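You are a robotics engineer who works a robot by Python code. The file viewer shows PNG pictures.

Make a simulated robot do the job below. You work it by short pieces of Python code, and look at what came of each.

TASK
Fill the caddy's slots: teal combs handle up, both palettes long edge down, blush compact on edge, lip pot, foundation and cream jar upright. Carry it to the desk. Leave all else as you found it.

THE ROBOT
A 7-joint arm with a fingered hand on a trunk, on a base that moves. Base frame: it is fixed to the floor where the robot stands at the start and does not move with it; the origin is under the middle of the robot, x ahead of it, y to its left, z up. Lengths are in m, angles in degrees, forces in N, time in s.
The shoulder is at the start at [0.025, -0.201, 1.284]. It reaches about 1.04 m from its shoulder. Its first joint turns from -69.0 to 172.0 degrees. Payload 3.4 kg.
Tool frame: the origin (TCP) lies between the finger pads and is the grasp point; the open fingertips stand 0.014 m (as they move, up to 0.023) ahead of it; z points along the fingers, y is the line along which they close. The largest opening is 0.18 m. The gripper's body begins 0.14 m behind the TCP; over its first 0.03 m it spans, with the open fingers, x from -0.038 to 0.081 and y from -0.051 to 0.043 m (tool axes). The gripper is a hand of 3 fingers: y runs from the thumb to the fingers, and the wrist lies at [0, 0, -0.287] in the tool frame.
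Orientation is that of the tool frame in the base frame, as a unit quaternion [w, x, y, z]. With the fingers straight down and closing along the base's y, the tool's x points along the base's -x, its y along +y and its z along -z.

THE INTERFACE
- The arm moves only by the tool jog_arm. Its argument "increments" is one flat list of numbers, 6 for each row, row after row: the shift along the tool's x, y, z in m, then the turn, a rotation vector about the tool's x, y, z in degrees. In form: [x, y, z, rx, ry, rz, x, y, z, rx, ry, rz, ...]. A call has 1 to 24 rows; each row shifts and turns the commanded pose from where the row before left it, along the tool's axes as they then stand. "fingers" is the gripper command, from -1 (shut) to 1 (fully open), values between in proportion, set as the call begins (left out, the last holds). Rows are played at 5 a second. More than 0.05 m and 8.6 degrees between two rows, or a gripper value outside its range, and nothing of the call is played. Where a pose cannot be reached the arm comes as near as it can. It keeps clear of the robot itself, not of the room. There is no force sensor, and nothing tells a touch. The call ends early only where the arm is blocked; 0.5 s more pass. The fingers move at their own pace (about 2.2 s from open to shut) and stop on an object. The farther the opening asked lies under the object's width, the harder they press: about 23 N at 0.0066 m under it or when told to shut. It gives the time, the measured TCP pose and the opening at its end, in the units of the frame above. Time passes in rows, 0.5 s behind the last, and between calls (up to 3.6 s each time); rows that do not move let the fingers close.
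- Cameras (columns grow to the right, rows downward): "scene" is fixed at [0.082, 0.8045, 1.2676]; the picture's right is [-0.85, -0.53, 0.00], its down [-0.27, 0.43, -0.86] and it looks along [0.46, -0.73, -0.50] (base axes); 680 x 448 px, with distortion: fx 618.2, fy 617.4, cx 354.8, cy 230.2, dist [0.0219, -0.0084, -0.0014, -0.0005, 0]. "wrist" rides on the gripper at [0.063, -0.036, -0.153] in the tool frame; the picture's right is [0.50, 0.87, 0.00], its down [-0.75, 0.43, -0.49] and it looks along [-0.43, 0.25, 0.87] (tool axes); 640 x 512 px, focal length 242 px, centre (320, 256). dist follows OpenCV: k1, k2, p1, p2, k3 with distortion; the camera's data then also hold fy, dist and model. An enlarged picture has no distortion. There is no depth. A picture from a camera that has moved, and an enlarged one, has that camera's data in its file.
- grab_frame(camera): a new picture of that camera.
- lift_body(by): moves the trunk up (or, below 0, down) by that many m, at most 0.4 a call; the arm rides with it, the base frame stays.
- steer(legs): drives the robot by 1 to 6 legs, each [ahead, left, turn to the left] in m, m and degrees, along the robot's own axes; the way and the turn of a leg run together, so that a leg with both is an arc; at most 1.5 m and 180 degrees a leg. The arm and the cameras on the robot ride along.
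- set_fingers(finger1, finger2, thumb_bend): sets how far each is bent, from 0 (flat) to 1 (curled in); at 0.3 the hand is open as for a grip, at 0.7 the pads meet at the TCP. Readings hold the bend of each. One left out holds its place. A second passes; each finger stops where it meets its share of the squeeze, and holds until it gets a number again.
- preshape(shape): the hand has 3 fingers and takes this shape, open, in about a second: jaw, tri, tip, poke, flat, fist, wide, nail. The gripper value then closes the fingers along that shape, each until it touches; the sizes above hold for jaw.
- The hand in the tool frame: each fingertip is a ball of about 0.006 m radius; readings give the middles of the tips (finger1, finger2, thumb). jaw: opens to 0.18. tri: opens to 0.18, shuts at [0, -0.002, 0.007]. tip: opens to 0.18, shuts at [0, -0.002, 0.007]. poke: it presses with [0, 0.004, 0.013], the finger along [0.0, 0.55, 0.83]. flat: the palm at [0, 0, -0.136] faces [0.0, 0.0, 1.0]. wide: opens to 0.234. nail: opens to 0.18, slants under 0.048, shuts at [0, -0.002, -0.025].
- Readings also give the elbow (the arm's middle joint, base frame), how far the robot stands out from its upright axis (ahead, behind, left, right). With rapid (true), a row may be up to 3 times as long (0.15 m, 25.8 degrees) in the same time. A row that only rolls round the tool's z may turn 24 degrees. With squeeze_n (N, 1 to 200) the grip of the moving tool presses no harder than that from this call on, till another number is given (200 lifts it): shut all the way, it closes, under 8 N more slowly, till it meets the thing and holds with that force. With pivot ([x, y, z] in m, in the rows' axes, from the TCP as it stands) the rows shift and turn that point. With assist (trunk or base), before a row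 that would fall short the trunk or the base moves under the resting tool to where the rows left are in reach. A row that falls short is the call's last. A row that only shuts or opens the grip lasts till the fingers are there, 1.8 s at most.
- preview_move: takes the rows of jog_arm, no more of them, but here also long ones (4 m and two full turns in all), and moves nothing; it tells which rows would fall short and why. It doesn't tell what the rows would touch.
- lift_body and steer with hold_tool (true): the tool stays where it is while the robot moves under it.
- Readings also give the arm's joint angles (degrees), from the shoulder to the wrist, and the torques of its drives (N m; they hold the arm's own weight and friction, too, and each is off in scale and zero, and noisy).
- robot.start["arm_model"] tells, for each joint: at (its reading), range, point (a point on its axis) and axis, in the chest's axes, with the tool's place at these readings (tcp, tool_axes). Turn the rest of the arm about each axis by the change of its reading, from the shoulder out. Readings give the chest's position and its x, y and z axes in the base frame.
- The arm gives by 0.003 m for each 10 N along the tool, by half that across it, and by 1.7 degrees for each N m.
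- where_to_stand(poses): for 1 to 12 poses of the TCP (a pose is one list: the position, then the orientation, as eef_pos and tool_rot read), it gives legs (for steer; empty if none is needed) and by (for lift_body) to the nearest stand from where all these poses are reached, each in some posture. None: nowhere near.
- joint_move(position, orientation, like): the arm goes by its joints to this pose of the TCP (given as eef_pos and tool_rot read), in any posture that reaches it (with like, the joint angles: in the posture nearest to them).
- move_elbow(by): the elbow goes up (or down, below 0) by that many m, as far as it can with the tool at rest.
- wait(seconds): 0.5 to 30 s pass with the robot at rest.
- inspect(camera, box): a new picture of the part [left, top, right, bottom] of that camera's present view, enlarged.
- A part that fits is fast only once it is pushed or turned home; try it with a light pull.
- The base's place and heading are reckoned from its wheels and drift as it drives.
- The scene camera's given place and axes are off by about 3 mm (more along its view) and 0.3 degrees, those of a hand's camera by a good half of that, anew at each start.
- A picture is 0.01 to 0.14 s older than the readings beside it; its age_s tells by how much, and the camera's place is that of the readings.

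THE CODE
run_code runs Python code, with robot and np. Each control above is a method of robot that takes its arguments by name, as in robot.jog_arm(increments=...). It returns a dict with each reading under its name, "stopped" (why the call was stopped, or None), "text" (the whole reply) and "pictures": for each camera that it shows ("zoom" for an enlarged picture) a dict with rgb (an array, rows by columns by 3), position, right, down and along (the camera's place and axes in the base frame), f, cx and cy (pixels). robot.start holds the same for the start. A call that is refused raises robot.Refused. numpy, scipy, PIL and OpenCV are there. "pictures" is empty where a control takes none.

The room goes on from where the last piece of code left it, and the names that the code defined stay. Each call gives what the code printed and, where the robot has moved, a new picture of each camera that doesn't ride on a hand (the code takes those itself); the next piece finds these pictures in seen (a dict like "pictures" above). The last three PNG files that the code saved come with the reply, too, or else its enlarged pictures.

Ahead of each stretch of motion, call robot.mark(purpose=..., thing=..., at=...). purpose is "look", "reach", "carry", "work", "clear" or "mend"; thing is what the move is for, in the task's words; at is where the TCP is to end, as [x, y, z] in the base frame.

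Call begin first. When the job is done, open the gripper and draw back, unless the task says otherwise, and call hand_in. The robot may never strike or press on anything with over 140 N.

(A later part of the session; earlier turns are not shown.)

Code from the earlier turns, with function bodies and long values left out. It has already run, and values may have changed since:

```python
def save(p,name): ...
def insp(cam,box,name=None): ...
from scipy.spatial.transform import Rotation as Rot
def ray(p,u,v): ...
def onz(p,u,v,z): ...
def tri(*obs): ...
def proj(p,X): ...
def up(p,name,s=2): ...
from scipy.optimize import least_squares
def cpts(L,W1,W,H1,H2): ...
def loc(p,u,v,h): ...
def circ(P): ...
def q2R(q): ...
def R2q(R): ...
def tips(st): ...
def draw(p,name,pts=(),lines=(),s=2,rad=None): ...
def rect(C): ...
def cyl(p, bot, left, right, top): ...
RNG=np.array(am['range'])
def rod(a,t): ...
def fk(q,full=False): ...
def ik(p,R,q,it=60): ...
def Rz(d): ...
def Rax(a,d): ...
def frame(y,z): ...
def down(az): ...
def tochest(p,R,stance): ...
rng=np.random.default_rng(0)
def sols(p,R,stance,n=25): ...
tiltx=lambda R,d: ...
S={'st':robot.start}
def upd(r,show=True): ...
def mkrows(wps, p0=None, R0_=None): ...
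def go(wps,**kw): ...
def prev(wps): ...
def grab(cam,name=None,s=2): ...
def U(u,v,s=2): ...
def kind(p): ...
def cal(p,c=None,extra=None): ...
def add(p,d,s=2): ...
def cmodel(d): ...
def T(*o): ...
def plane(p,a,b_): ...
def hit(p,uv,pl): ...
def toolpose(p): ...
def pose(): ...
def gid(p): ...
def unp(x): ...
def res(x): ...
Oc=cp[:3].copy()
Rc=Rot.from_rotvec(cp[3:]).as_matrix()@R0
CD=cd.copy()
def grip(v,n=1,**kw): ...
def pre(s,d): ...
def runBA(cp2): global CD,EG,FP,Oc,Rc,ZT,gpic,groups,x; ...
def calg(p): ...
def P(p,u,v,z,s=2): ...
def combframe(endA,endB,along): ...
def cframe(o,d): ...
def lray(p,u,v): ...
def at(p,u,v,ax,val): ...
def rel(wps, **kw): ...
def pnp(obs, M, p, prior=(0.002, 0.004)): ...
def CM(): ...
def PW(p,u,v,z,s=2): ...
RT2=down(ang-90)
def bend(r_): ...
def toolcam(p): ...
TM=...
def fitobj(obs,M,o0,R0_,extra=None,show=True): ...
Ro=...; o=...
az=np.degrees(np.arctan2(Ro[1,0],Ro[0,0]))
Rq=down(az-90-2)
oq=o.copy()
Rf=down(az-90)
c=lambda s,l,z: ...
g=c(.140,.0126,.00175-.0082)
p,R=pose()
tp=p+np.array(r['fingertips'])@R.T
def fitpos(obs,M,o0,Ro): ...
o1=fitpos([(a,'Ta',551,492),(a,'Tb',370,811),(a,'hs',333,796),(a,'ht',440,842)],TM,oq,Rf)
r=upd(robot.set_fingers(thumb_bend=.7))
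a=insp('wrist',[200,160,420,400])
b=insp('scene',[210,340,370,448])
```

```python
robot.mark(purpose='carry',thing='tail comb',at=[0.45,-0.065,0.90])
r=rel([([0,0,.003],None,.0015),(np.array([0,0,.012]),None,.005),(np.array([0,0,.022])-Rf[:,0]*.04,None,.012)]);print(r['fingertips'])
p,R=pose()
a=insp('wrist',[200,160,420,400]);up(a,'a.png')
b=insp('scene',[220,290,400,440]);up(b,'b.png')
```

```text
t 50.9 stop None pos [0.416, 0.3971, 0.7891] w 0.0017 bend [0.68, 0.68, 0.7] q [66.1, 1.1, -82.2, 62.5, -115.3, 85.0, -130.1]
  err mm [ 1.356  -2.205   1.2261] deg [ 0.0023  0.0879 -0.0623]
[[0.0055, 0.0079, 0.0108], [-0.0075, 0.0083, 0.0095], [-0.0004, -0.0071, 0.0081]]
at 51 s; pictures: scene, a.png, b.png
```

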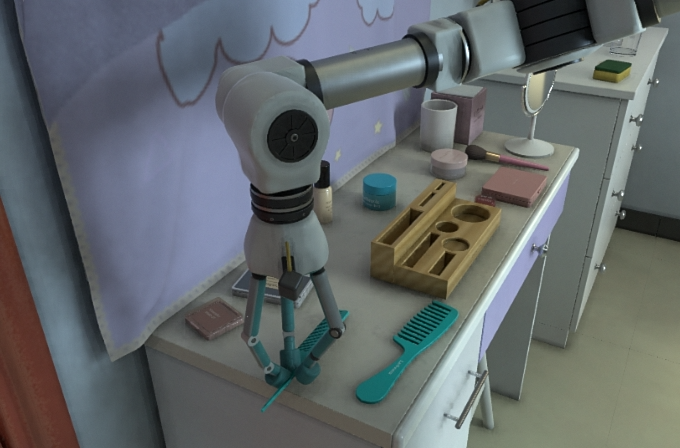

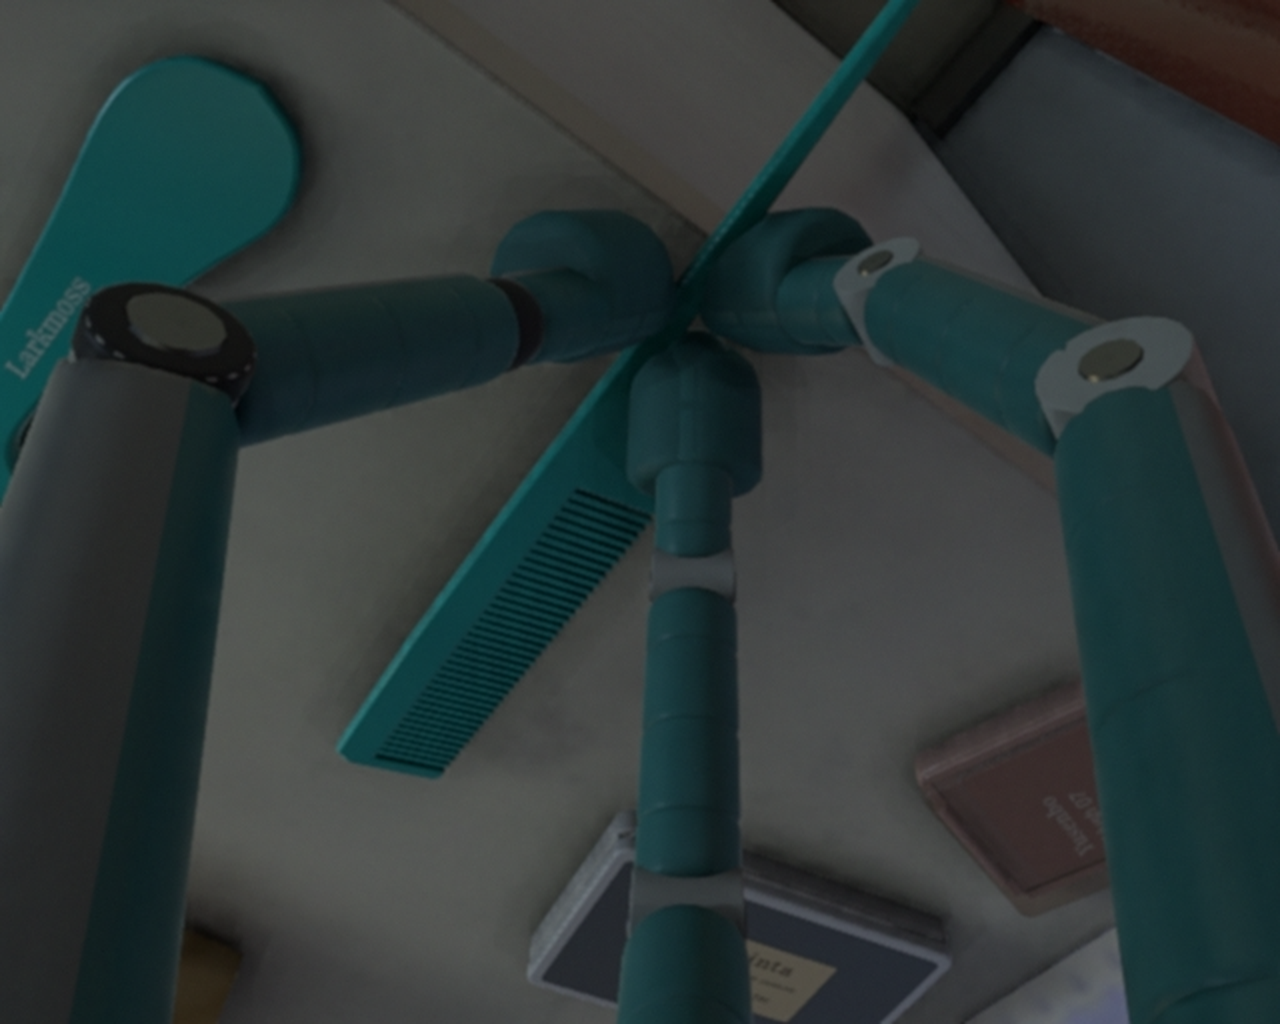

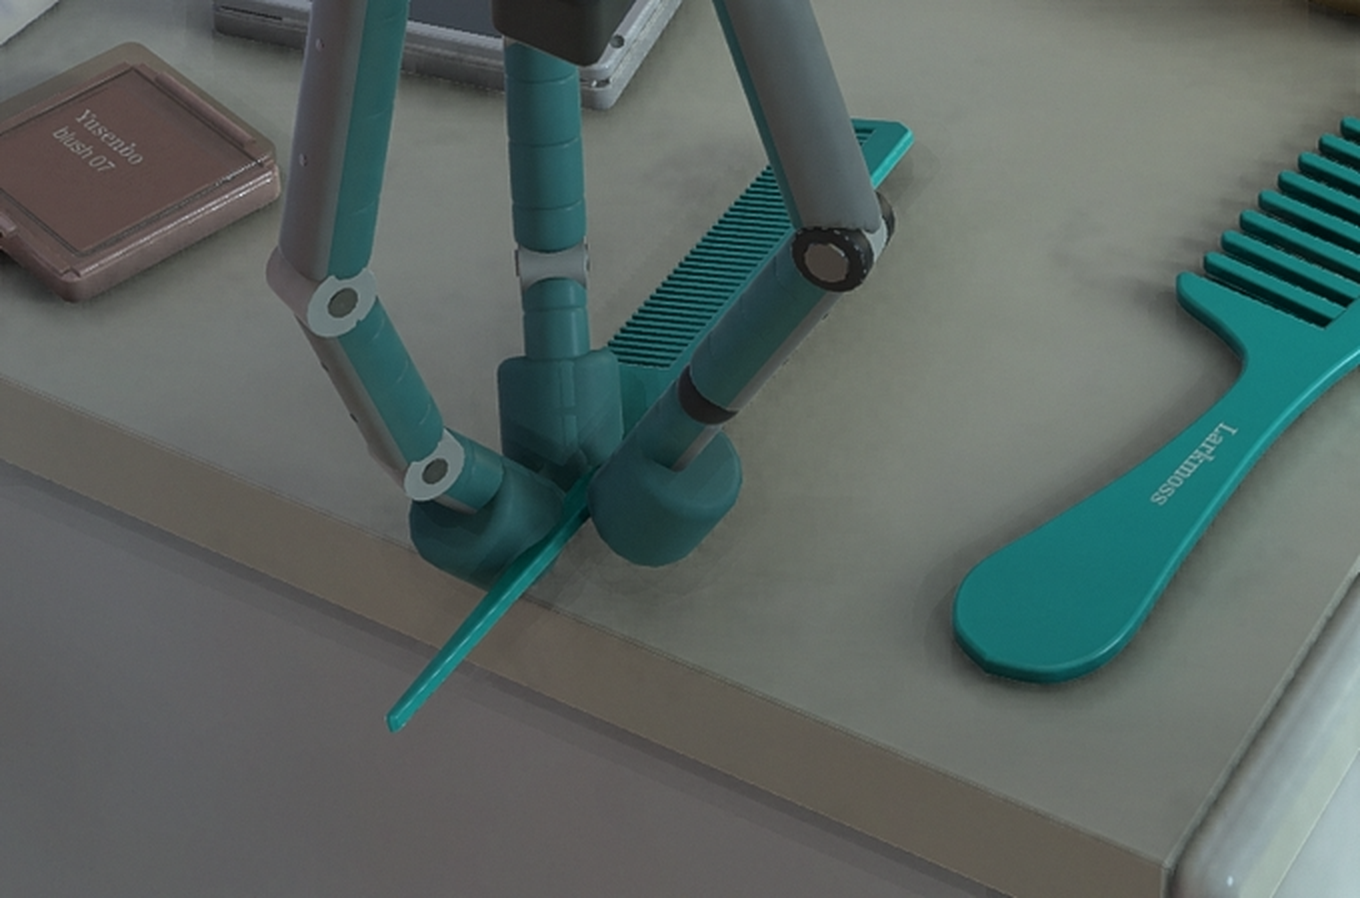

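```python
def intool(o,Ro,s=(.14,.0045,.00175)):
    print('in tool',R.T@(o+Ro@np.array(s)-p),Rot.from_matrix(R.T@Ro).as_euler('xyz',degrees=True))
o,Ro=fitobj([(a,'Ta',578,487),(a,'Tb',374,757),(a,'hs',338,748),(a,'ht',440,776),(b,'Ta',668,368),(b,'tip',395,718),(b,'Tb',875,128),(b,'hs',913,131)],TM,oq+[0,-.04,.02],Rf)
print({k:o+Ro@np.array(v) for k,v in TM.items()});intool(o,Ro)
```

```text
fit res mm [-0.8  0.3 -0.1 -0.6  0.7 -0.3 -0.9 -0.1  0.1 -0.2 -0.3  0.3  0.1 -0.4 -1.1 -0.3]
{'Ta': array([0.4292, 0.3497, 0.7722]), 'Tb': array([0.4432, 0.2526, 0.7646]), 'neck': array([0.4298, 0.3676, 0.7729]), 'tip': array([0.4083, 0.4598, 0.7819]), 'hs': array([0.4352, 0.2515, 0.7662]), 'hs2': array([0.4406, 0.2484, 0.7649]), 'ht': array([0.4604, 0.2528, 0.761 ]), 'sh': array([0.4459, 0.3554, 0.769 ])}
in tool [-0.0042  0.0004  0.0147] [10.8124  4.6908  2.3023]
at 51 s; pictures: none, as the robot has not moved
```

```python
tp=p+np.array(r['fingertips'])@R.T
a2=insp('wrist',[280,200,380,280]);draw(cal(a2),'a.png',tp,rad=.006)
b2=insp('scene',[255,345,335,398]);draw(cal(b2),'b.png',tp,rad=.006)
for n,(ua,va),(ub,vb) in [('f1 knuckle',(1110,359),(342,303)),('f1 distal',(875,263),(435,471)),('thumb',(178,320),(826,262))]:
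    X,e=T((a,ua,va,2),(b,ub,vb,2));print(n,R.T@(X-p),e)
o1,R1_=fitobj([(a,'Ta',578,487),(a,'Tb',374,757),(a,'hs',338,748),(a,'ht',440,776)],TM,o,Ro);intool(o1,R1_)
```

```text
f1 knuckle [ 0.0449  0.0195 -0.0664] 0.0009416541187408938
f1 distal [ 0.0297  0.0139 -0.0167] 0.0008160384726367027
thumb [ 0.0056 -0.0548 -0.0662] 2.306977640436706e-05
fit res mm [ 0.   0.  -0.2 -0.2  0.1  0.1  0.1  0. ]
in tool [ 0.0054 -0.003  -0.0019] [11.3505  7.6481  1.6226]
at 51 s; pictures: a.png, b.png
```

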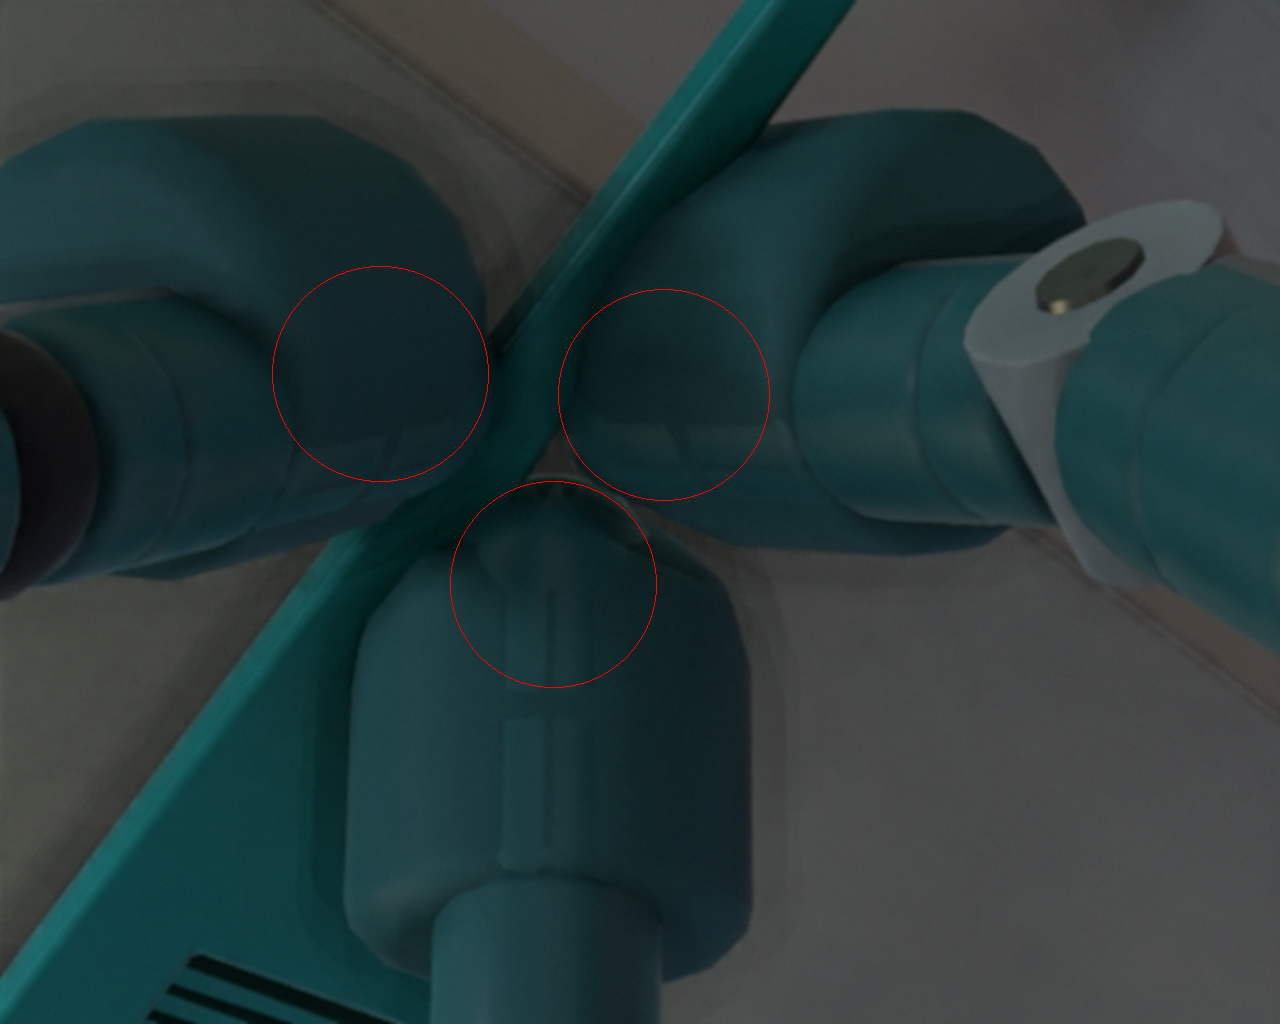

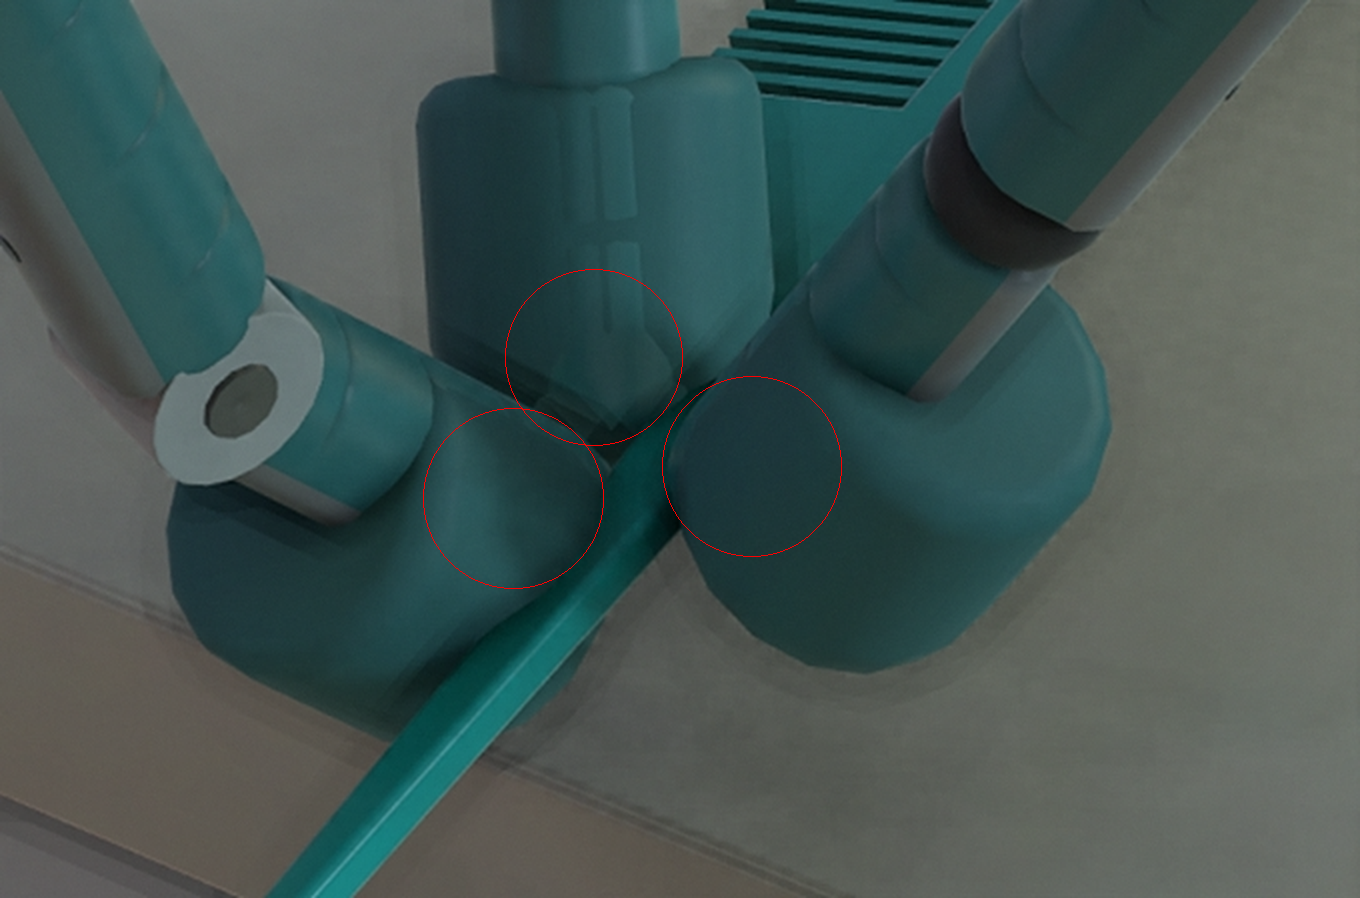

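```python
def inhand(o,Ro):
    p,R=pose();return R.T@(o-p),R.T@Ro
def toolfor(o_t,R_t,ih):
    Rt=R_t@ih[1].T;return o_t-Rt@ih[0],Rt
def C(a,b,c): return Oc+Rc@np.array([a,b,c])
ih=inhand(o,Ro)
Rup=np.c_[[0,0,1.],Rc[:,0],Rc[:,1]];print(np.linalg.det(Rup))
def combtarget(a,b,h,lat,th,send): return C(a,b,CD[4]+h)-Rup@np.array([send,lat,th/2])
ph,Rh=toolfor(combtarget(.2182,.10135,.02,.0133,.0035,-.004),Rup,ih);print(ph,Rh)
def chest(st=None):
    st=st or S['st'];A=np.array(st['chest axes']).T;u_,_,v_=np.linalg.svd(A);return np.array(st['chest position']),u_@v_
def fkw(q):
    c,A=chest();x_,R_,ps,ax=fk(q,True);return c+A@x_,A@R_,c+ps@A.T
def ikw(p,R,q): 
    c,A=chest();return ik(A.T@(p-c),A.T@R,q)
def allsol(p,R,n=40):
    out=[]
    for i in range(n):
        q,e=ikw(p,R,rng.uniform(RNG[:,0],RNG[:,1]))
        if e==0: out.append(q)
    return out
def margin(q): return min((q-RNG[:,0]).min(),(RNG[:,1]-q).min())
q0=np.array(S['st']['joint angles']);print(fkw(q0)[0],p)
def follow(wps,q):
    pc,Rc_=pose();out=[]
    for row in mkrows(wps):
        pc=pc+Rc_@row[:3];Rc_=Rc_@Rot.from_rotvec(np.radians(row[3:])).as_matrix();q,e=ikw(pc,Rc_,q);out.append((pc,Rc_,q,e))
    return out
def slerp(A,B,t): return A@Rot.from_rotvec(t*Rot.from_matrix(A.T@B).as_rotvec()).as_matrix()
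wps=[([.42,.34,.84],R,.025),([.43,.22,.93],slerp(R,Rh,.3),.035,7),([.44,.03,.995],slerp(R,Rh,.8),.035,7),(ph,Rh,.025,6)]
for pc,Rc_,q,e in follow(wps,q0): print(pc.round(3),q.round(),round(e,4),'head',(pc+Rc_@ih[0]).round(3))
prev(wps)
for q in sorted(allsol(ph,Rh),key=lambda q:-margin(q))[:8]: print(q.round(),round(margin(q)),fkw(q)[2][3].round(2))
```

```text
1.0
[ 0.4413 -0.0549  0.9867] [[ 0.0862 -0.1245  0.9885]
 [ 0.0294 -0.9914 -0.1274]
 [ 0.9958  0.04   -0.0818]]
[0.4143 0.3988 0.7907] [0.417  0.3945 0.7894]
[0.418 0.376 0.806] [  67.    5.  -82.   66. -114.   87. -130.] 0 head [0.436 0.233 0.783]
[0.419 0.358 0.823] [  68.    7.  -81.   70. -113.   88. -130.] 0 head [0.437 0.215 0.8  ]
[0.42 0.34 0.84] [  69.   10.  -80.   73. -112.   89. -129.] 0 head [0.438 0.197 0.817]
[0.422 0.32  0.855] [  69.   16.  -79.   82. -113.   87. -123.] 0 head [0.431 0.178 0.824]
[0.423 0.3   0.87 ] [  68.   22.  -77.   90. -115.   85. -118.] 0 head [0.424 0.159 0.831]
[0.425 0.28  0.885] [  68.   28.  -76.   97. -116.   83. -113.] 0 head [0.418 0.142 0.837]
[0.427 0.26  0.9  ] [  67.   33.  -74.  103. -118.   80. -108.] 0 head [0.413 0.126 0.844]
[0.428 0.24  0.915] [  66.   38.  -72.  109. -120.   77. -103.] 0 head [0.409 0.111 0.85 ]
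[0.43 0.22 0.93] [  64.   43.  -70.  114. -123.   75.  -98.] 0 head [0.405 0.097 0.856]
[0.431 0.201 0.936] [  62.   48.  -69.  118. -126.   71.  -93.] 0 head [0.402 0.084 0.854]
[0.432 0.182 0.943] [  60.   52.  -67.  122. -131.   68.  -88.] 0 head [0.4   0.073 0.851]
[0.433 0.163 0.949] [  57.   57.  -65.  126. -135.   64.  -82.] 0 head [0.399 0.062 0.85 ]
[0.434 0.144 0.956] [  54.   60.  -64.  129. -141.   61.  -76.] 0 head [0.399 0.052 0.848]
[0.435 0.125 0.962] [  50.   64.  -62.  132. -147.   58.  -68.] 0 head [0.4   0.042 0.848]
[0.436 0.106 0.969] [  47.   67.  -60.  135. -154.   56.  -60.] 0 head [0.403 0.033 0.847]
[0.437 0.087 0.975] [  43.   70.  -59.  137. -162.   55.  -51.] 0 head [0.406 0.023 0.848]
[0.438 0.068 0.982] [   9.   62.  -23.  138. -164.   54.  -61.] 0 head [0.411 0.014 0.849]
[0.439 0.049 0.988] [  -8.   49.   -4.  138. -164.   51.  -73.] 0 head [0.416 0.005 0.851]
[0.44  0.03  0.995] [ -14.   37.    5.  138. -163.   47.  -82.] 0 head [ 0.422 -0.004  0.854]
[0.44  0.013 0.993] [ -18.   30.    9.  137. -164.   43.  -86.] 0 head [ 0.428 -0.013  0.85 ]
[ 0.441 -0.004  0.992] [ -20.   24.   12.  135. -164.   38.  -89.] 0 head [ 0.433 -0.023  0.847]
[ 0.441 -0.021  0.99 ] [ -21.   19.   15.  133. -164.   33.  -90.] 0 head [ 0.44  -0.032  0.845]
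[ 0.441 -0.038  0.988] [ -22.   15.   16.  131. -164.   28.  -91.] 0 head [ 0.446 -0.042  0.843]
[ 0.441 -0.055  0.987] [ -22.   11.   18.  130. -164.   24.  -91.] 0 head [ 0.453 -0.053  0.841]
24 rows
every row is in reach
fingertips at the last pose, as now bent (base frame): [[0.451, -0.061, 0.99], [0.449, -0.061, 0.977], [0.449, -0.046, 0.983]]
[  51.   72. -109.  123.  -52.  -77. -147.] 21 [ 0.04 -0.31  1.18]
[  58.   71. -116.  124.  -52.  -79. -146.] 20 [ 0.05 -0.31  1.19]
[-22.  11.  -3. 126. -37. -23. 133.] 18 [-0.19 -0.02  0.92]
[-21.   5.  -1. 128. -27. -23. 117.] 16 [-0.19  0.02  0.92]
[  -2.   64.  -47.  123.  -58.  -61. -162.] 10 [-0.06 -0.29  1.09]
[  -5.   63.  -43.  123.  -58.  -60. -163.] 9 [-0.07 -0.29  1.09]
[-22.  41.   1. 137. 154.  41. -31.] 7 [-0.16 -0.21  1.  ]
[ 38.  74. -77. 139. 142.  75.  10.] 5 [ 0.02 -0.31  1.18]
at 51 s; pictures: scene
```

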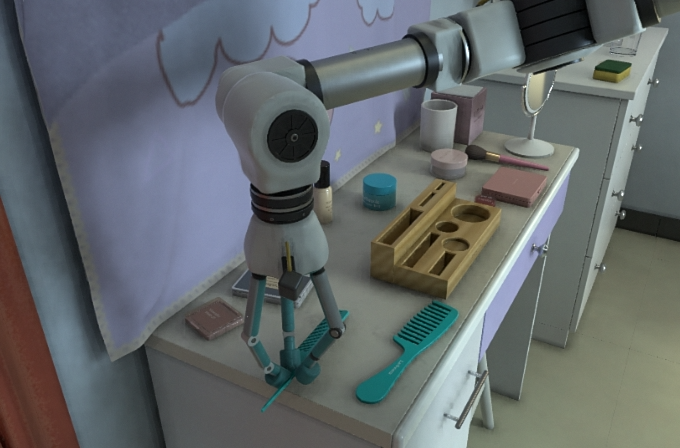

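```python
def wallx(y): return 0.632+0.062*(0.41-y)
def simjoint(qa,qb,pts,n=12,show=True):
    worst=[9,9]
    for t in np.linspace(0,1,n+1):
        q=qa+(qb-qa)*t;x_,R_,ps=fkw(q);Pw=x_+np.array(pts)@R_.T
        dw=min(wallx(P_[1])-P_[0] for P_ in Pw);worst=[min(worst[0],dw),min(worst[1],Pw[:,2].min())]
        if show: print(round(t,2),x_.round(3),'z',R_[:,2].round(2),'low',Pw[Pw[:,2].argmin()].round(3),'wall',round(dw,3),'wrist',ps[5].round(2))
    return worst
pts=[ih[0],ih[0]+ih[1]@[.21,.005,0],[0,0,.015]]
qa,_=ikw(np.array([.40,.34,.88]),R,q0);qb,_=ikw(ph,Rh,np.array([51,72,-109,123,-52,-77,-147.]));print(qa.round(),qb.round())
simjoint(qa,qb,pts)
```

```text
[  71.   12.  -79.   80. -110.   93. -125.] [  51.   72. -109.  123.  -52.  -77. -147.]
0.0 [0.4  0.34 0.88] z [-0.01 -0.   -1.  ] low [0.418 0.197 0.857] wall 0.227 wrist [0.4  0.34 1.17]
0.08 [0.393 0.366 0.862] z [-0.01  0.21 -0.98] low [0.413 0.231 0.809] wall 0.23 wrist [0.4  0.31 1.14]
0.17 [0.386 0.388 0.856] z [-0.    0.4  -0.92] low [0.404 0.267 0.777] wall 0.237 wrist [0.39 0.27 1.12]
0.25 [0.38  0.405 0.863] z [ 0.03  0.58 -0.82] low [0.395 0.301 0.761] wall 0.244 wrist [0.37 0.24 1.1 ]
0.33 [0.381 0.412 0.879] z [ 0.08  0.72 -0.69] low [0.389 0.329 0.759] wall 0.248 wrist [0.36 0.2  1.08]
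0.42 [0.389 0.407 0.902] z [ 0.18  0.82 -0.55] low [0.391 0.346 0.769] wall 0.238 wrist [0.34 0.17 1.06]
0.5 [0.405 0.387 0.926] z [ 0.31  0.86 -0.41] low [0.403 0.348 0.785] wall 0.22 wrist [0.32 0.14 1.04]
0.58 [0.427 0.35  0.949] z [ 0.46  0.84 -0.28] low [0.422 0.332 0.804] wall 0.198 wrist [0.29 0.11 1.03]
0.67 [0.45  0.296 0.966] z [ 0.63  0.75 -0.19] low [0.446 0.294 0.821] wall 0.176 wrist [0.27 0.08 1.02]
0.75 [0.468 0.225 0.978] z [ 0.79  0.6  -0.12] low [0.469 0.234 0.832] wall 0.161 wrist [0.24 0.05 1.01]
0.83 [0.477 0.14  0.983] z [ 0.91  0.39 -0.09] low [0.482 0.153 0.838] wall 0.158 wrist [0.21 0.03 1.01]
0.92 [0.469 0.045 0.985] z [ 0.99  0.14 -0.08] low [0.479 0.055 0.84 ] wall 0.171 wrist [0.19 0.   1.01]
1.0 [ 0.441 -0.055  0.987] z [ 0.99 -0.13 -0.08] low [ 0.453 -0.053  0.841] wall 0.205 wrist [ 0.16 -0.02  1.01]
at 51 s; pictures: none, as the robot has not moved
```

```python
for pa,t in [([.43,.24,.94],0),([.43,.22,.93],.25),([.43,.18,.95],.35)]:
    qa,_=ikw(np.array(pa),slerp(R,Rh,t),q0);print(qa.round());simjoint(qa,qb,pts,8)
```

```text
[  76.   24.  -76.   86. -105.   97. -132.]
0.0 [0.43 0.24 0.94] z [-0.01 -0.   -1.  ] low [0.448 0.097 0.917] wall 0.203 wrist [0.43 0.24 1.23]
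0.12 [0.421 0.291 0.91 ] z [ 0.02  0.3  -0.95] low [0.442 0.162 0.845] wall 0.205 wrist [0.41 0.2  1.18]
0.25 [0.411 0.332 0.907] z [ 0.08  0.57 -0.82] low [0.429 0.227 0.808] wall 0.214 wrist [0.39 0.17 1.14]
0.38 [0.412 0.351 0.927] z [ 0.18  0.76 -0.63] low [0.422 0.277 0.802] wall 0.218 wrist [0.36 0.13 1.11]
0.5 [0.427 0.339 0.956] z [ 0.35  0.84 -0.41] low [0.431 0.297 0.816] wall 0.202 wrist [0.33 0.1  1.07]
0.62 [0.454 0.289 0.981] z [ 0.58  0.78 -0.24] low [0.454 0.275 0.836] wall 0.175 wrist [0.29 0.07 1.05]
0.75 [0.477 0.201 0.993] z [ 0.81  0.58 -0.13] low [0.48  0.206 0.848] wall 0.155 wrist [0.25 0.03 1.03]
0.88 [0.478 0.081 0.992] z [ 0.96  0.26 -0.08] low [0.487 0.092 0.847] wall 0.16 wrist [0.2  0.01 1.02]
1.0 [ 0.441 -0.055  0.987] z [ 0.99 -0.13 -0.08] low [ 0.453 -0.053  0.841] wall 0.205 wrist [ 0.16 -0.02  1.01]
[  67.   41.  -72.  110. -118.   77. -105.]
0.0 [0.43 0.22 0.93] z [ 0.33  0.23 -0.92] low [0.411 0.091 0.865] wall 0.195 wrist [0.34 0.15 1.19]
0.12 [0.393 0.276 0.924] z [ 0.26  0.5  -0.83] low [0.386 0.166 0.828] wall 0.236 wrist [0.32 0.13 1.16]
0.25 [0.366 0.316 0.942] z [ 0.23  0.71 -0.67] low [0.362 0.236 0.82 ] wall 0.263 wrist [0.3  0.11 1.13]
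0.38 [0.361 0.333 0.974] z [ 0.28  0.84 -0.46] low [0.353 0.287 0.836] wall 0.266 wrist [0.28 0.09 1.11]
0.5 [0.38  0.319 1.008] z [ 0.42  0.87 -0.26] low [0.371 0.306 0.863] wall 0.245 wrist [0.26 0.07 1.08]
0.62 [0.415 0.27  1.028] z [ 0.62  0.77 -0.12] low [0.41  0.282 0.883] wall 0.212 wrist [0.24 0.05 1.06]
0.75 [0.449 0.186 1.029] z [ 0.83  0.56 -0.05] low [0.453 0.21  0.885] wall 0.183 wrist [0.21 0.03 1.04]
0.88 [0.463 0.073 1.011] z [ 0.97  0.24 -0.05] low [0.475 0.094 0.867] wall 0.175 wrist [0.19 0.   1.03]
1.0 [ 0.441 -0.055  0.987] z [ 0.99 -0.13 -0.08] low [ 0.453 -0.053  0.841] wall 0.205 wrist [ 0.16 -0.02  1.01]
[  64.   51.  -69.  119. -123.   70.  -95.]
0.0 [0.43 0.18 0.95] z [ 0.47  0.28 -0.84] low [0.401 0.063 0.867] wall 0.191 wrist [0.3  0.1  1.19]
0.12 [0.386 0.243 0.946] z [ 0.37  0.54 -0.76] low [0.372 0.145 0.838] wall 0.24 wrist [0.28 0.09 1.16]
0.25 [0.355 0.287 0.966] z [ 0.31  0.74 -0.6 ] low [0.345 0.219 0.837] wall 0.272 wrist [0.27 0.08 1.14]
0.38 [0.348 0.307 1.   ] z [ 0.34  0.85 -0.4 ] low [0.337 0.273 0.859] wall 0.278 wrist [0.25 0.06 1.11]
0.5 [0.367 0.296 1.033] z [ 0.46  0.86 -0.21] low [0.356 0.294 0.888] wall 0.258 wrist [0.23 0.05 1.09]
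0.62 [0.403 0.25  1.051] z [ 0.65  0.76 -0.07] low [0.399 0.272 0.906] wall 0.225 wrist [0.22 0.03 1.07]
0.75 [0.441 0.171 1.046] z [ 0.84  0.54 -0.02] low [0.446 0.202 0.903] wall 0.193 wrist [0.2  0.02 1.05]
0.88 [0.458 0.066 1.02 ] z [ 0.97  0.23 -0.03] low [0.472 0.089 0.877] wall 0.18 wrist [ 0.18 -0.    1.03]
1.0 [ 0.441 -0.055  0.987] z [ 0.99 -0.13 -0.08] low [ 0.453 -0.053  0.841] wall 0.205 wrist [ 0.16 -0.02  1.01]
at 51 s; pictures: none, as the robot has not moved
```

```python
robot.mark(purpose='carry',thing='tail comb',at=(ph-[0,0,.06]).tolist())
r=go([([.42,.36,.82],R,.02),([.43,.27,.955],R,.035)]);print(r['fingertips'])
r=upd(robot.joint_move(position=ph.tolist(),orientation=R2q(Rh),like=qb.tolist()));print(r['fingertips'],r['trunk travel left (down, up)'])
w=grab('wrist','w.png')
b=insp('scene',[360,20,560,240]);up(b,'b.png')
```

```text
t 53.1 stop None pos [0.4265, 0.2733, 0.9509] w 0.0017 bend [0.68, 0.68, 0.7] q [76.7, 19.5, -75.2, 83.7, -104.6, 98.4, -129.4]
  err mm [-2.2006  0.9648 -3.7965] deg [-0.0439  0.0088  0.0394]
[[0.0055, 0.0079, 0.0108], [-0.0075, 0.0083, 0.0095], [-0.0004, -0.0071, 0.0081]]
Traceback (most recent call last):
  File "code63", line 4, in <module>
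    r=upd(robot.joint_move(position=ph.tolist(),orientation=R2q(Rh),like=qb.tolist()));print(r['fingertips'],r['trunk travel left (down, up)'])
          ~~~~~~~~~~~~~~~~^^^^^^^^^^^^^^^^^^^^^^^^^^^^^^^^^^^^^^^^^^^^^^^^^^^^^^^^^^^
Refused: it found no way there; nothing moved
at 53 s; pictures: scene
```

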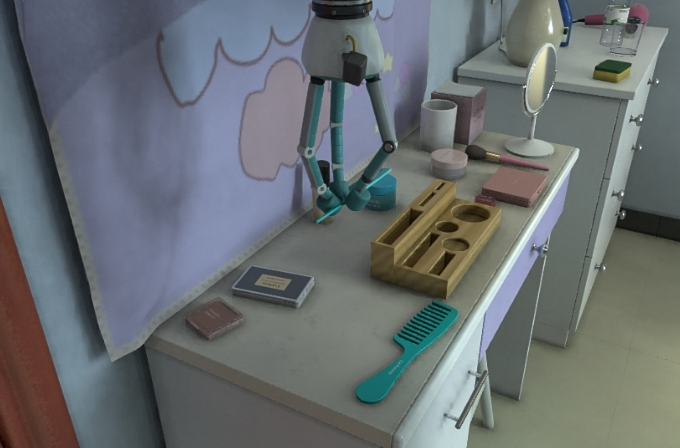

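```python
p,R=pose()
a=insp('wrist',[200,160,420,400]);up(a,'a.png')
b=insp('scene',[290,135,410,235]);up(b,'b.png')
q0=np.array(S['st']['joint angles'])
qa,_=ikw(p,R,q0)
def jpath(qa,qb,n): return [fkw(qa+(qb-qa)*t)[:2] for t in np.linspace(0,1,n+1)[1:]]
wps=[(x_,R_,.05,8.6) for x_,R_ in jpath(qa,qb,23)]
r=prev(wps);print({k:v for k,v in r.items() if k not in('text',)})
```

```text
25 rows
every row is in reach
fingertips at the last pose, as now bent (base frame): [[0.461, -0.039, 0.993], [0.459, -0.039, 0.98], [0.459, -0.024, 0.987]]
{'stopped': None, 'every row is in reach': '', 'fingertips at the last pose, as now bent (base frame)': [[0.461, -0.039, 0.993], [0.459, -0.039, 0.98], [0.459, -0.024, 0.987]], 'pictures': {}}
at 53 s; pictures: scene, a.png, b.png
```

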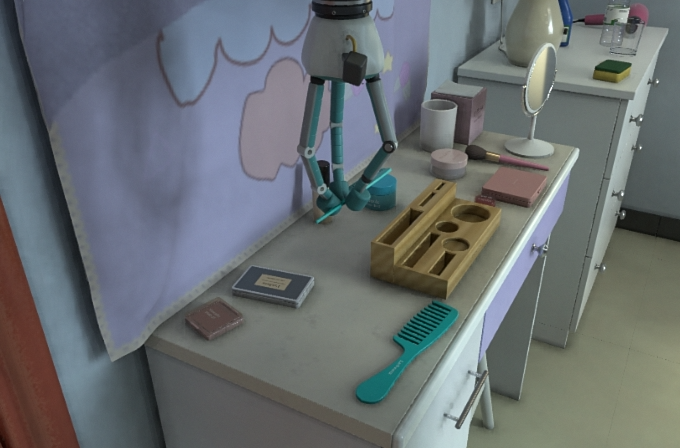

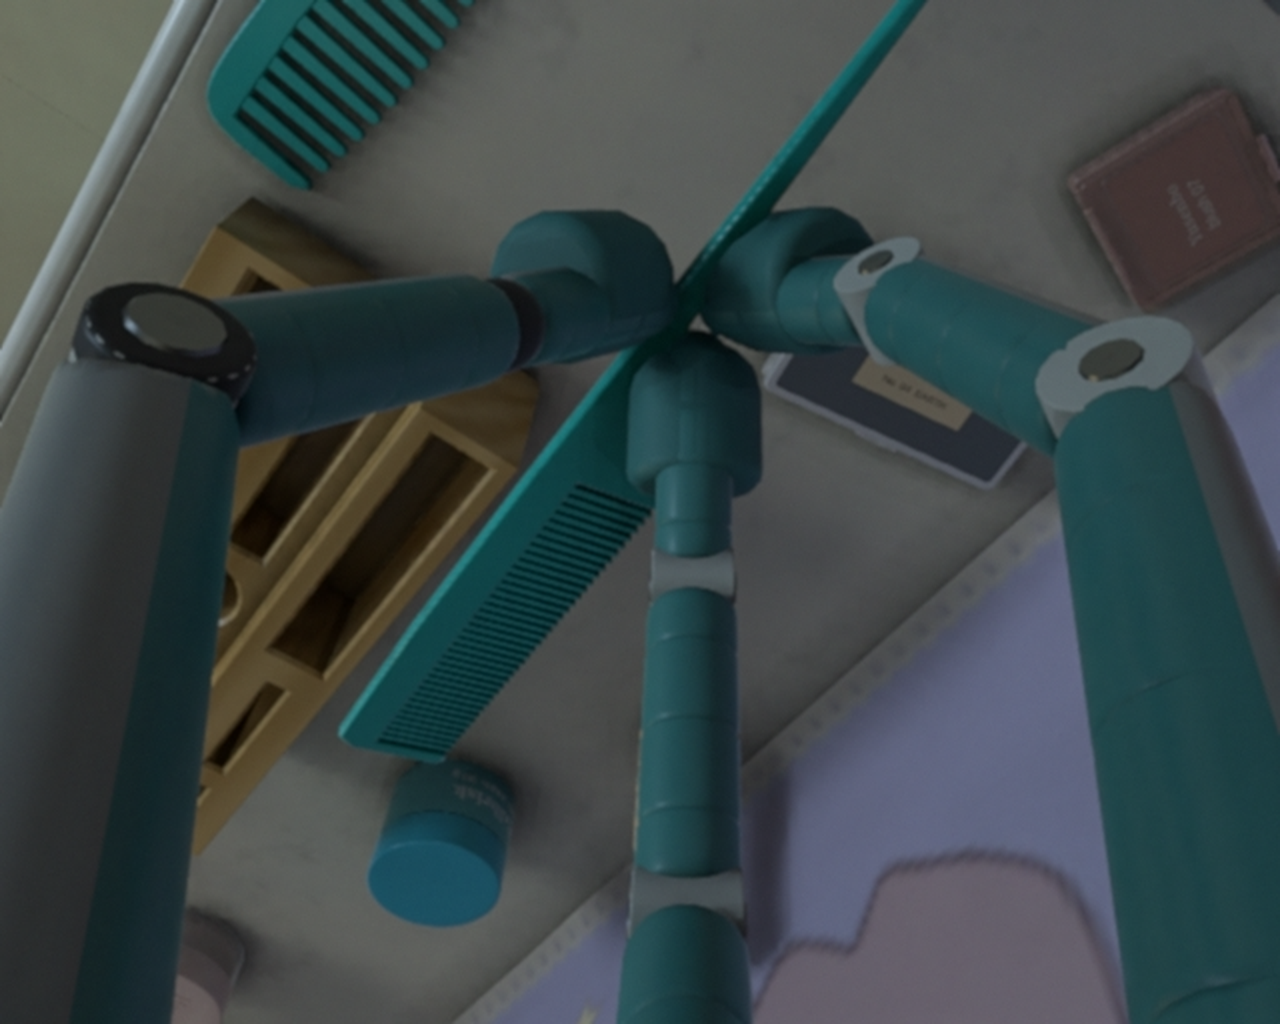

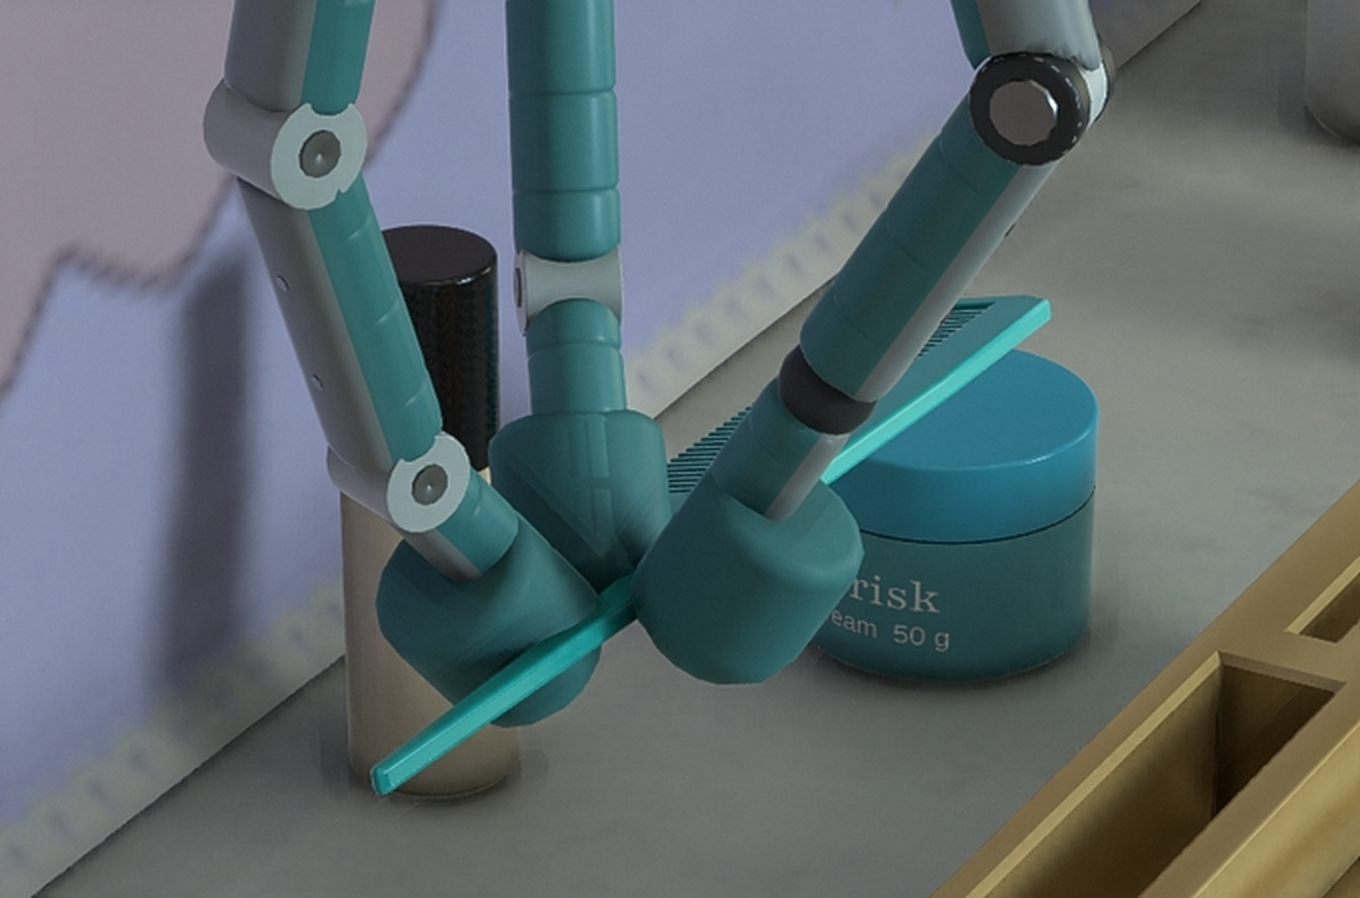

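```python
o,Ro=fitobj([(a,'Ta',579,482),(a,'Tb',376,742),(a,'hs',340,732),(a,'ht',443,760),(b,'tip',378,768),(b,'Tb',997,303),(b,'hs',1047,299)],TM,p+R@ih[0],R@ih[1]);intool(o,Ro)
ih=inhand(o,Ro)
ph,Rh=toolfor(combtarget(.2182,.10135,.025,.0133,.0035,-.004),Rup,ih)
qb,_=ikw(ph,Rh,qb);print(ph,qb.round())
pts=[ih[0],ih[0]+ih[1]@[.21,.005,0],[0,0,.015]];print(simjoint(qa,qb,pts,show=False))
ts=np.linspace(0,1,200);pp=[fkw(qa+(qb-qa)*t)[:2] for t in ts]
cost=np.r_[0,np.cumsum([max(np.linalg.norm(B[0]-A[0])/.05,np.degrees(Rot.from_matrix(A[1].T@B[1]).magnitude())/8.6) for A,B in zip(pp,pp[1:])])];print(cost[-1])
def arc(qa,qb,n=None,end=None):
    ts=np.linspace(0,1,200);pp=[fkw(qa+(qb-qa)*t)[:2] for t in ts]
    cost=np.r_[0,np.cumsum([max(np.linalg.norm(B[0]-A[0])/.05,np.degrees(Rot.from_matrix(A[1].T@B[1]).magnitude())/8.6) for A,B in zip(pp,pp[1:])])]
    n=n or int(np.ceil(cost[-1]/.9))+1
    w_=np.ones(n);w_[0]=w_[-1]=.5;s=np.cumsum(w_)/w_.sum()*cost[-1]
    return [(*fkw(qa+(qb-qa)*np.interp(si,cost,ts))[:2],.05,8.6) for si in s]
wps=arc(qa,qb);r=prev(wps)
```

```text
fit res mm [-0.4  0.2 -0.1 -0.5  0.7  0.  -1.1 -0.1 -0.1  0.1 -0.4 -0.4 -0.4 -0. ]
in tool [-0.0015  0.      0.0109] [11.8807  6.8657  2.6751]
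[ 0.4449 -0.0556  0.9892] [  52.   72. -108.  125.  -48.  -77. -150.]
[np.float64(0.14855621760256876), np.float64(0.8156947563404264)]
18.70160859226591
22 rows
every row is in reach
fingertips at the last pose, as now bent (base frame): [[0.457, -0.063, 0.995], [0.454, -0.063, 0.982], [0.455, -0.048, 0.988]]
at 53 s; pictures: scene
```

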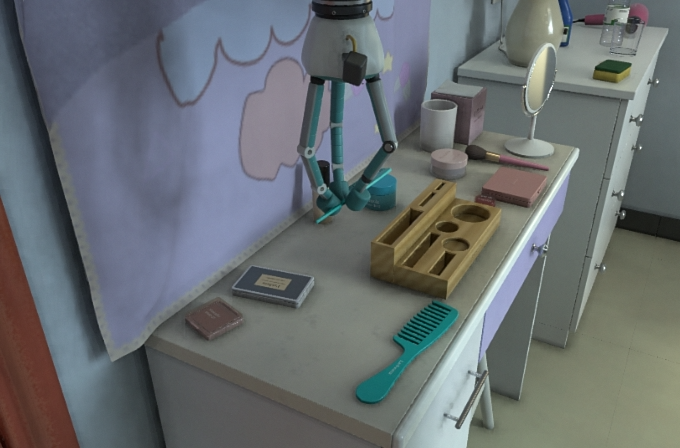

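```python
r=go(wps);print(r['fingertips'],r['elbow'],r['trunk travel left (down, up)'])
w=grab('wrist','w.png')
b=insp('scene',[360,20,560,240]);up(b,'b.png')
```

```text
t 58.5 stop None pos [0.4463, -0.0545, 0.9897] w 0.0012 bend [0.67, 0.68, 0.71] q [-17.8, -3.2, 22.7, 127.8, -148.4, 28.8, -118.4]
  err mm [1.1267 0.8791 0.5626] deg [-0.0413 -0.025   0.3162]
[[0.0079, 0.0093, 0.0125], [-0.0067, 0.0067, 0.0104], [0.0001, -0.0046, 0.0063]] [-0.1746, 0.0575, 0.9109] [-0.39, 0.152]
at 59 s; pictures: scene, w.png, b.png
```

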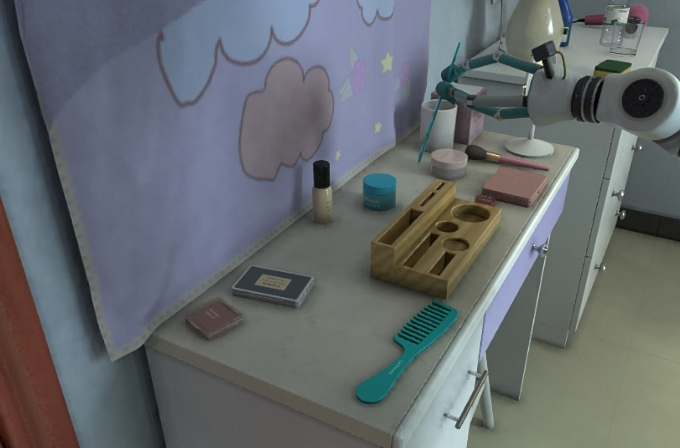

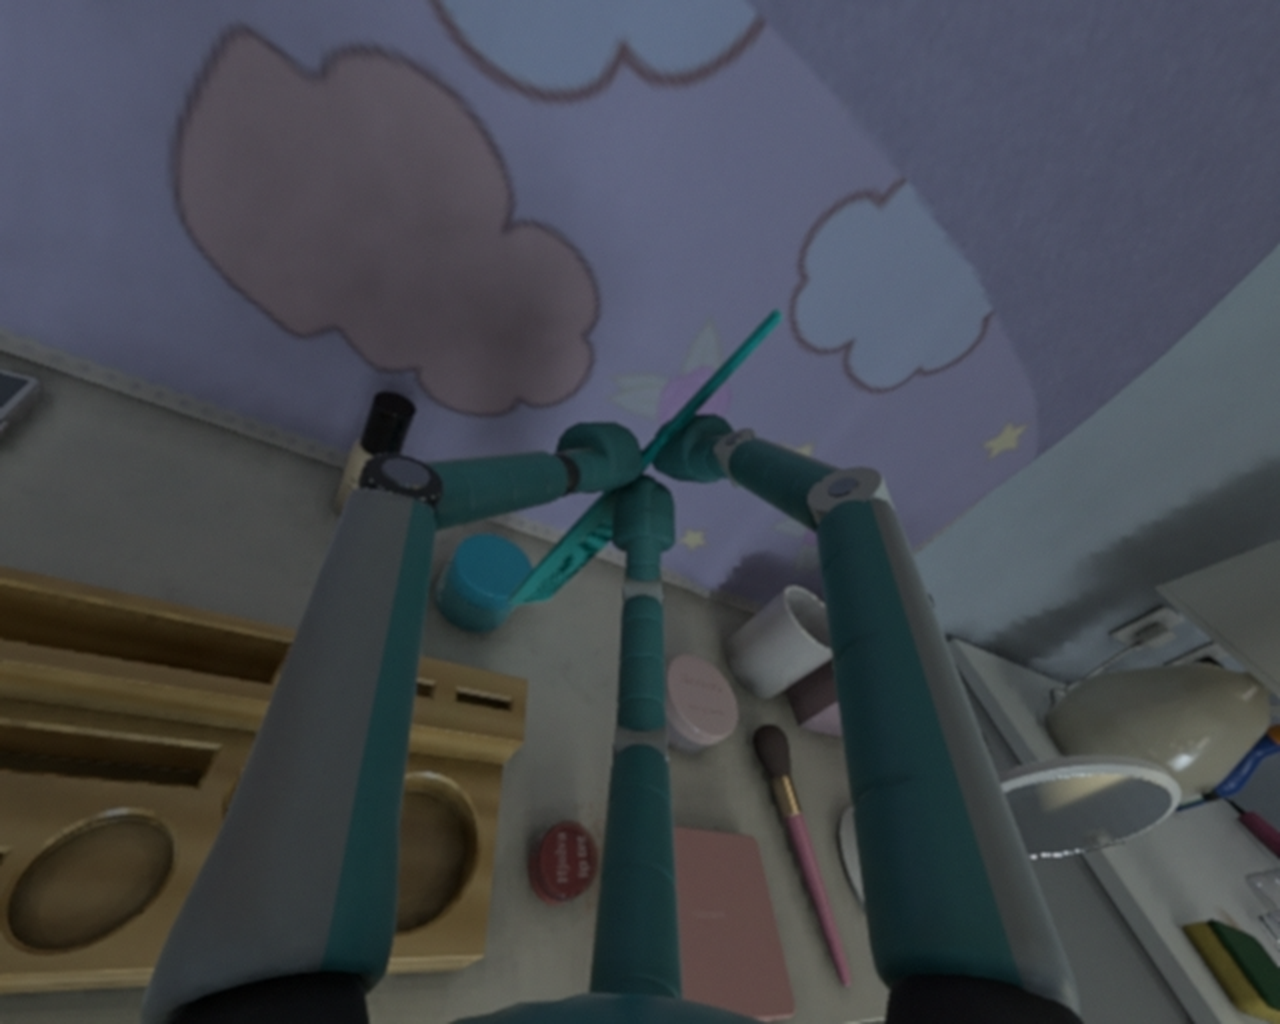

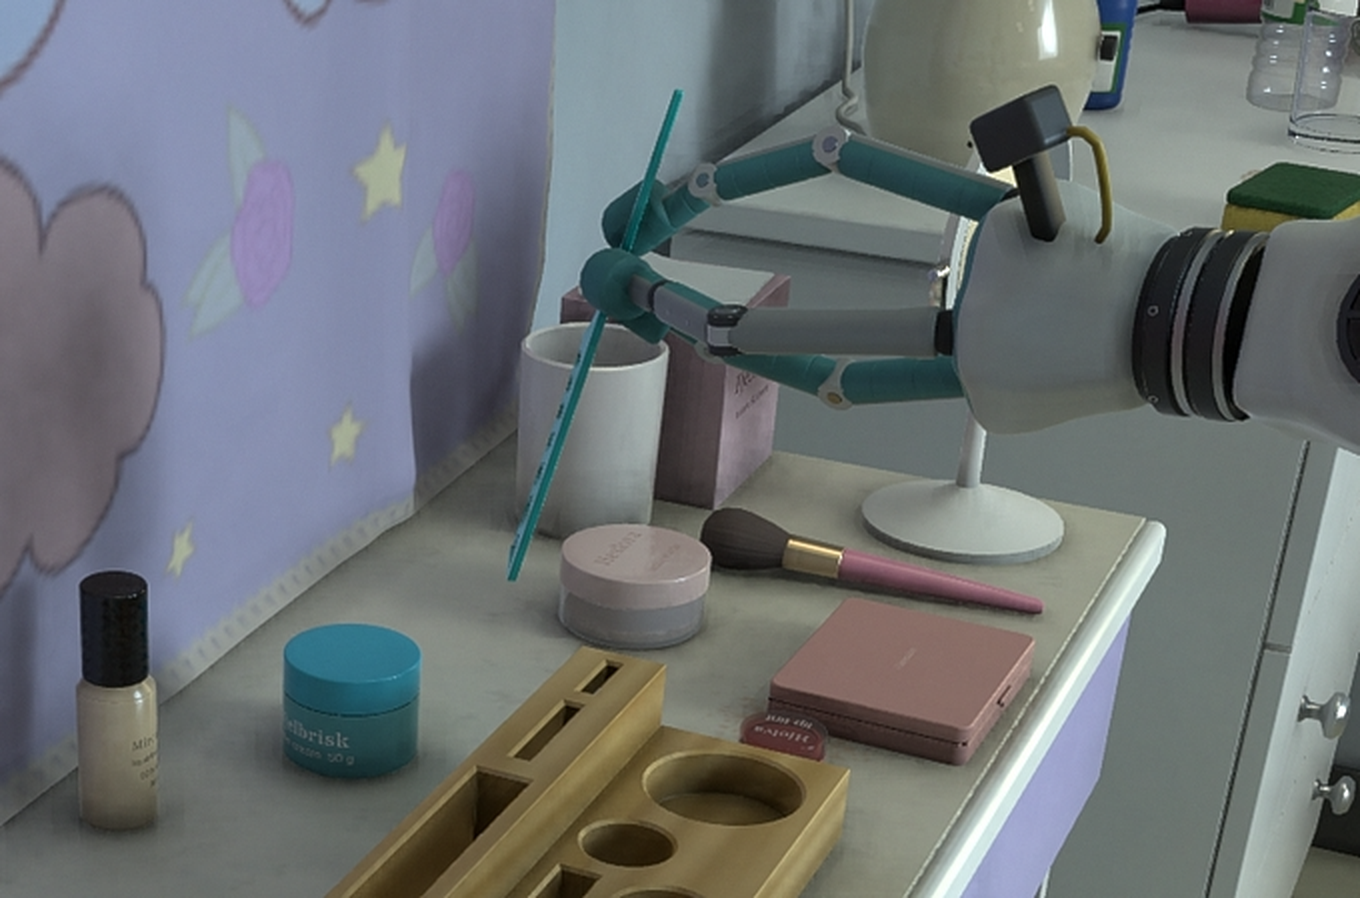

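```python
p,R=pose()
a=insp('wrist',[200,145,420,400]);up(a,'a.png')
b=insp('scene',[390,35,490,175]);up(b,'b.png')
c_=insp('wrist',[200,230,350,370]);up(c_,'c.png')
```

```text
at 59 s; pictures: a.png, b.png, c.png
```

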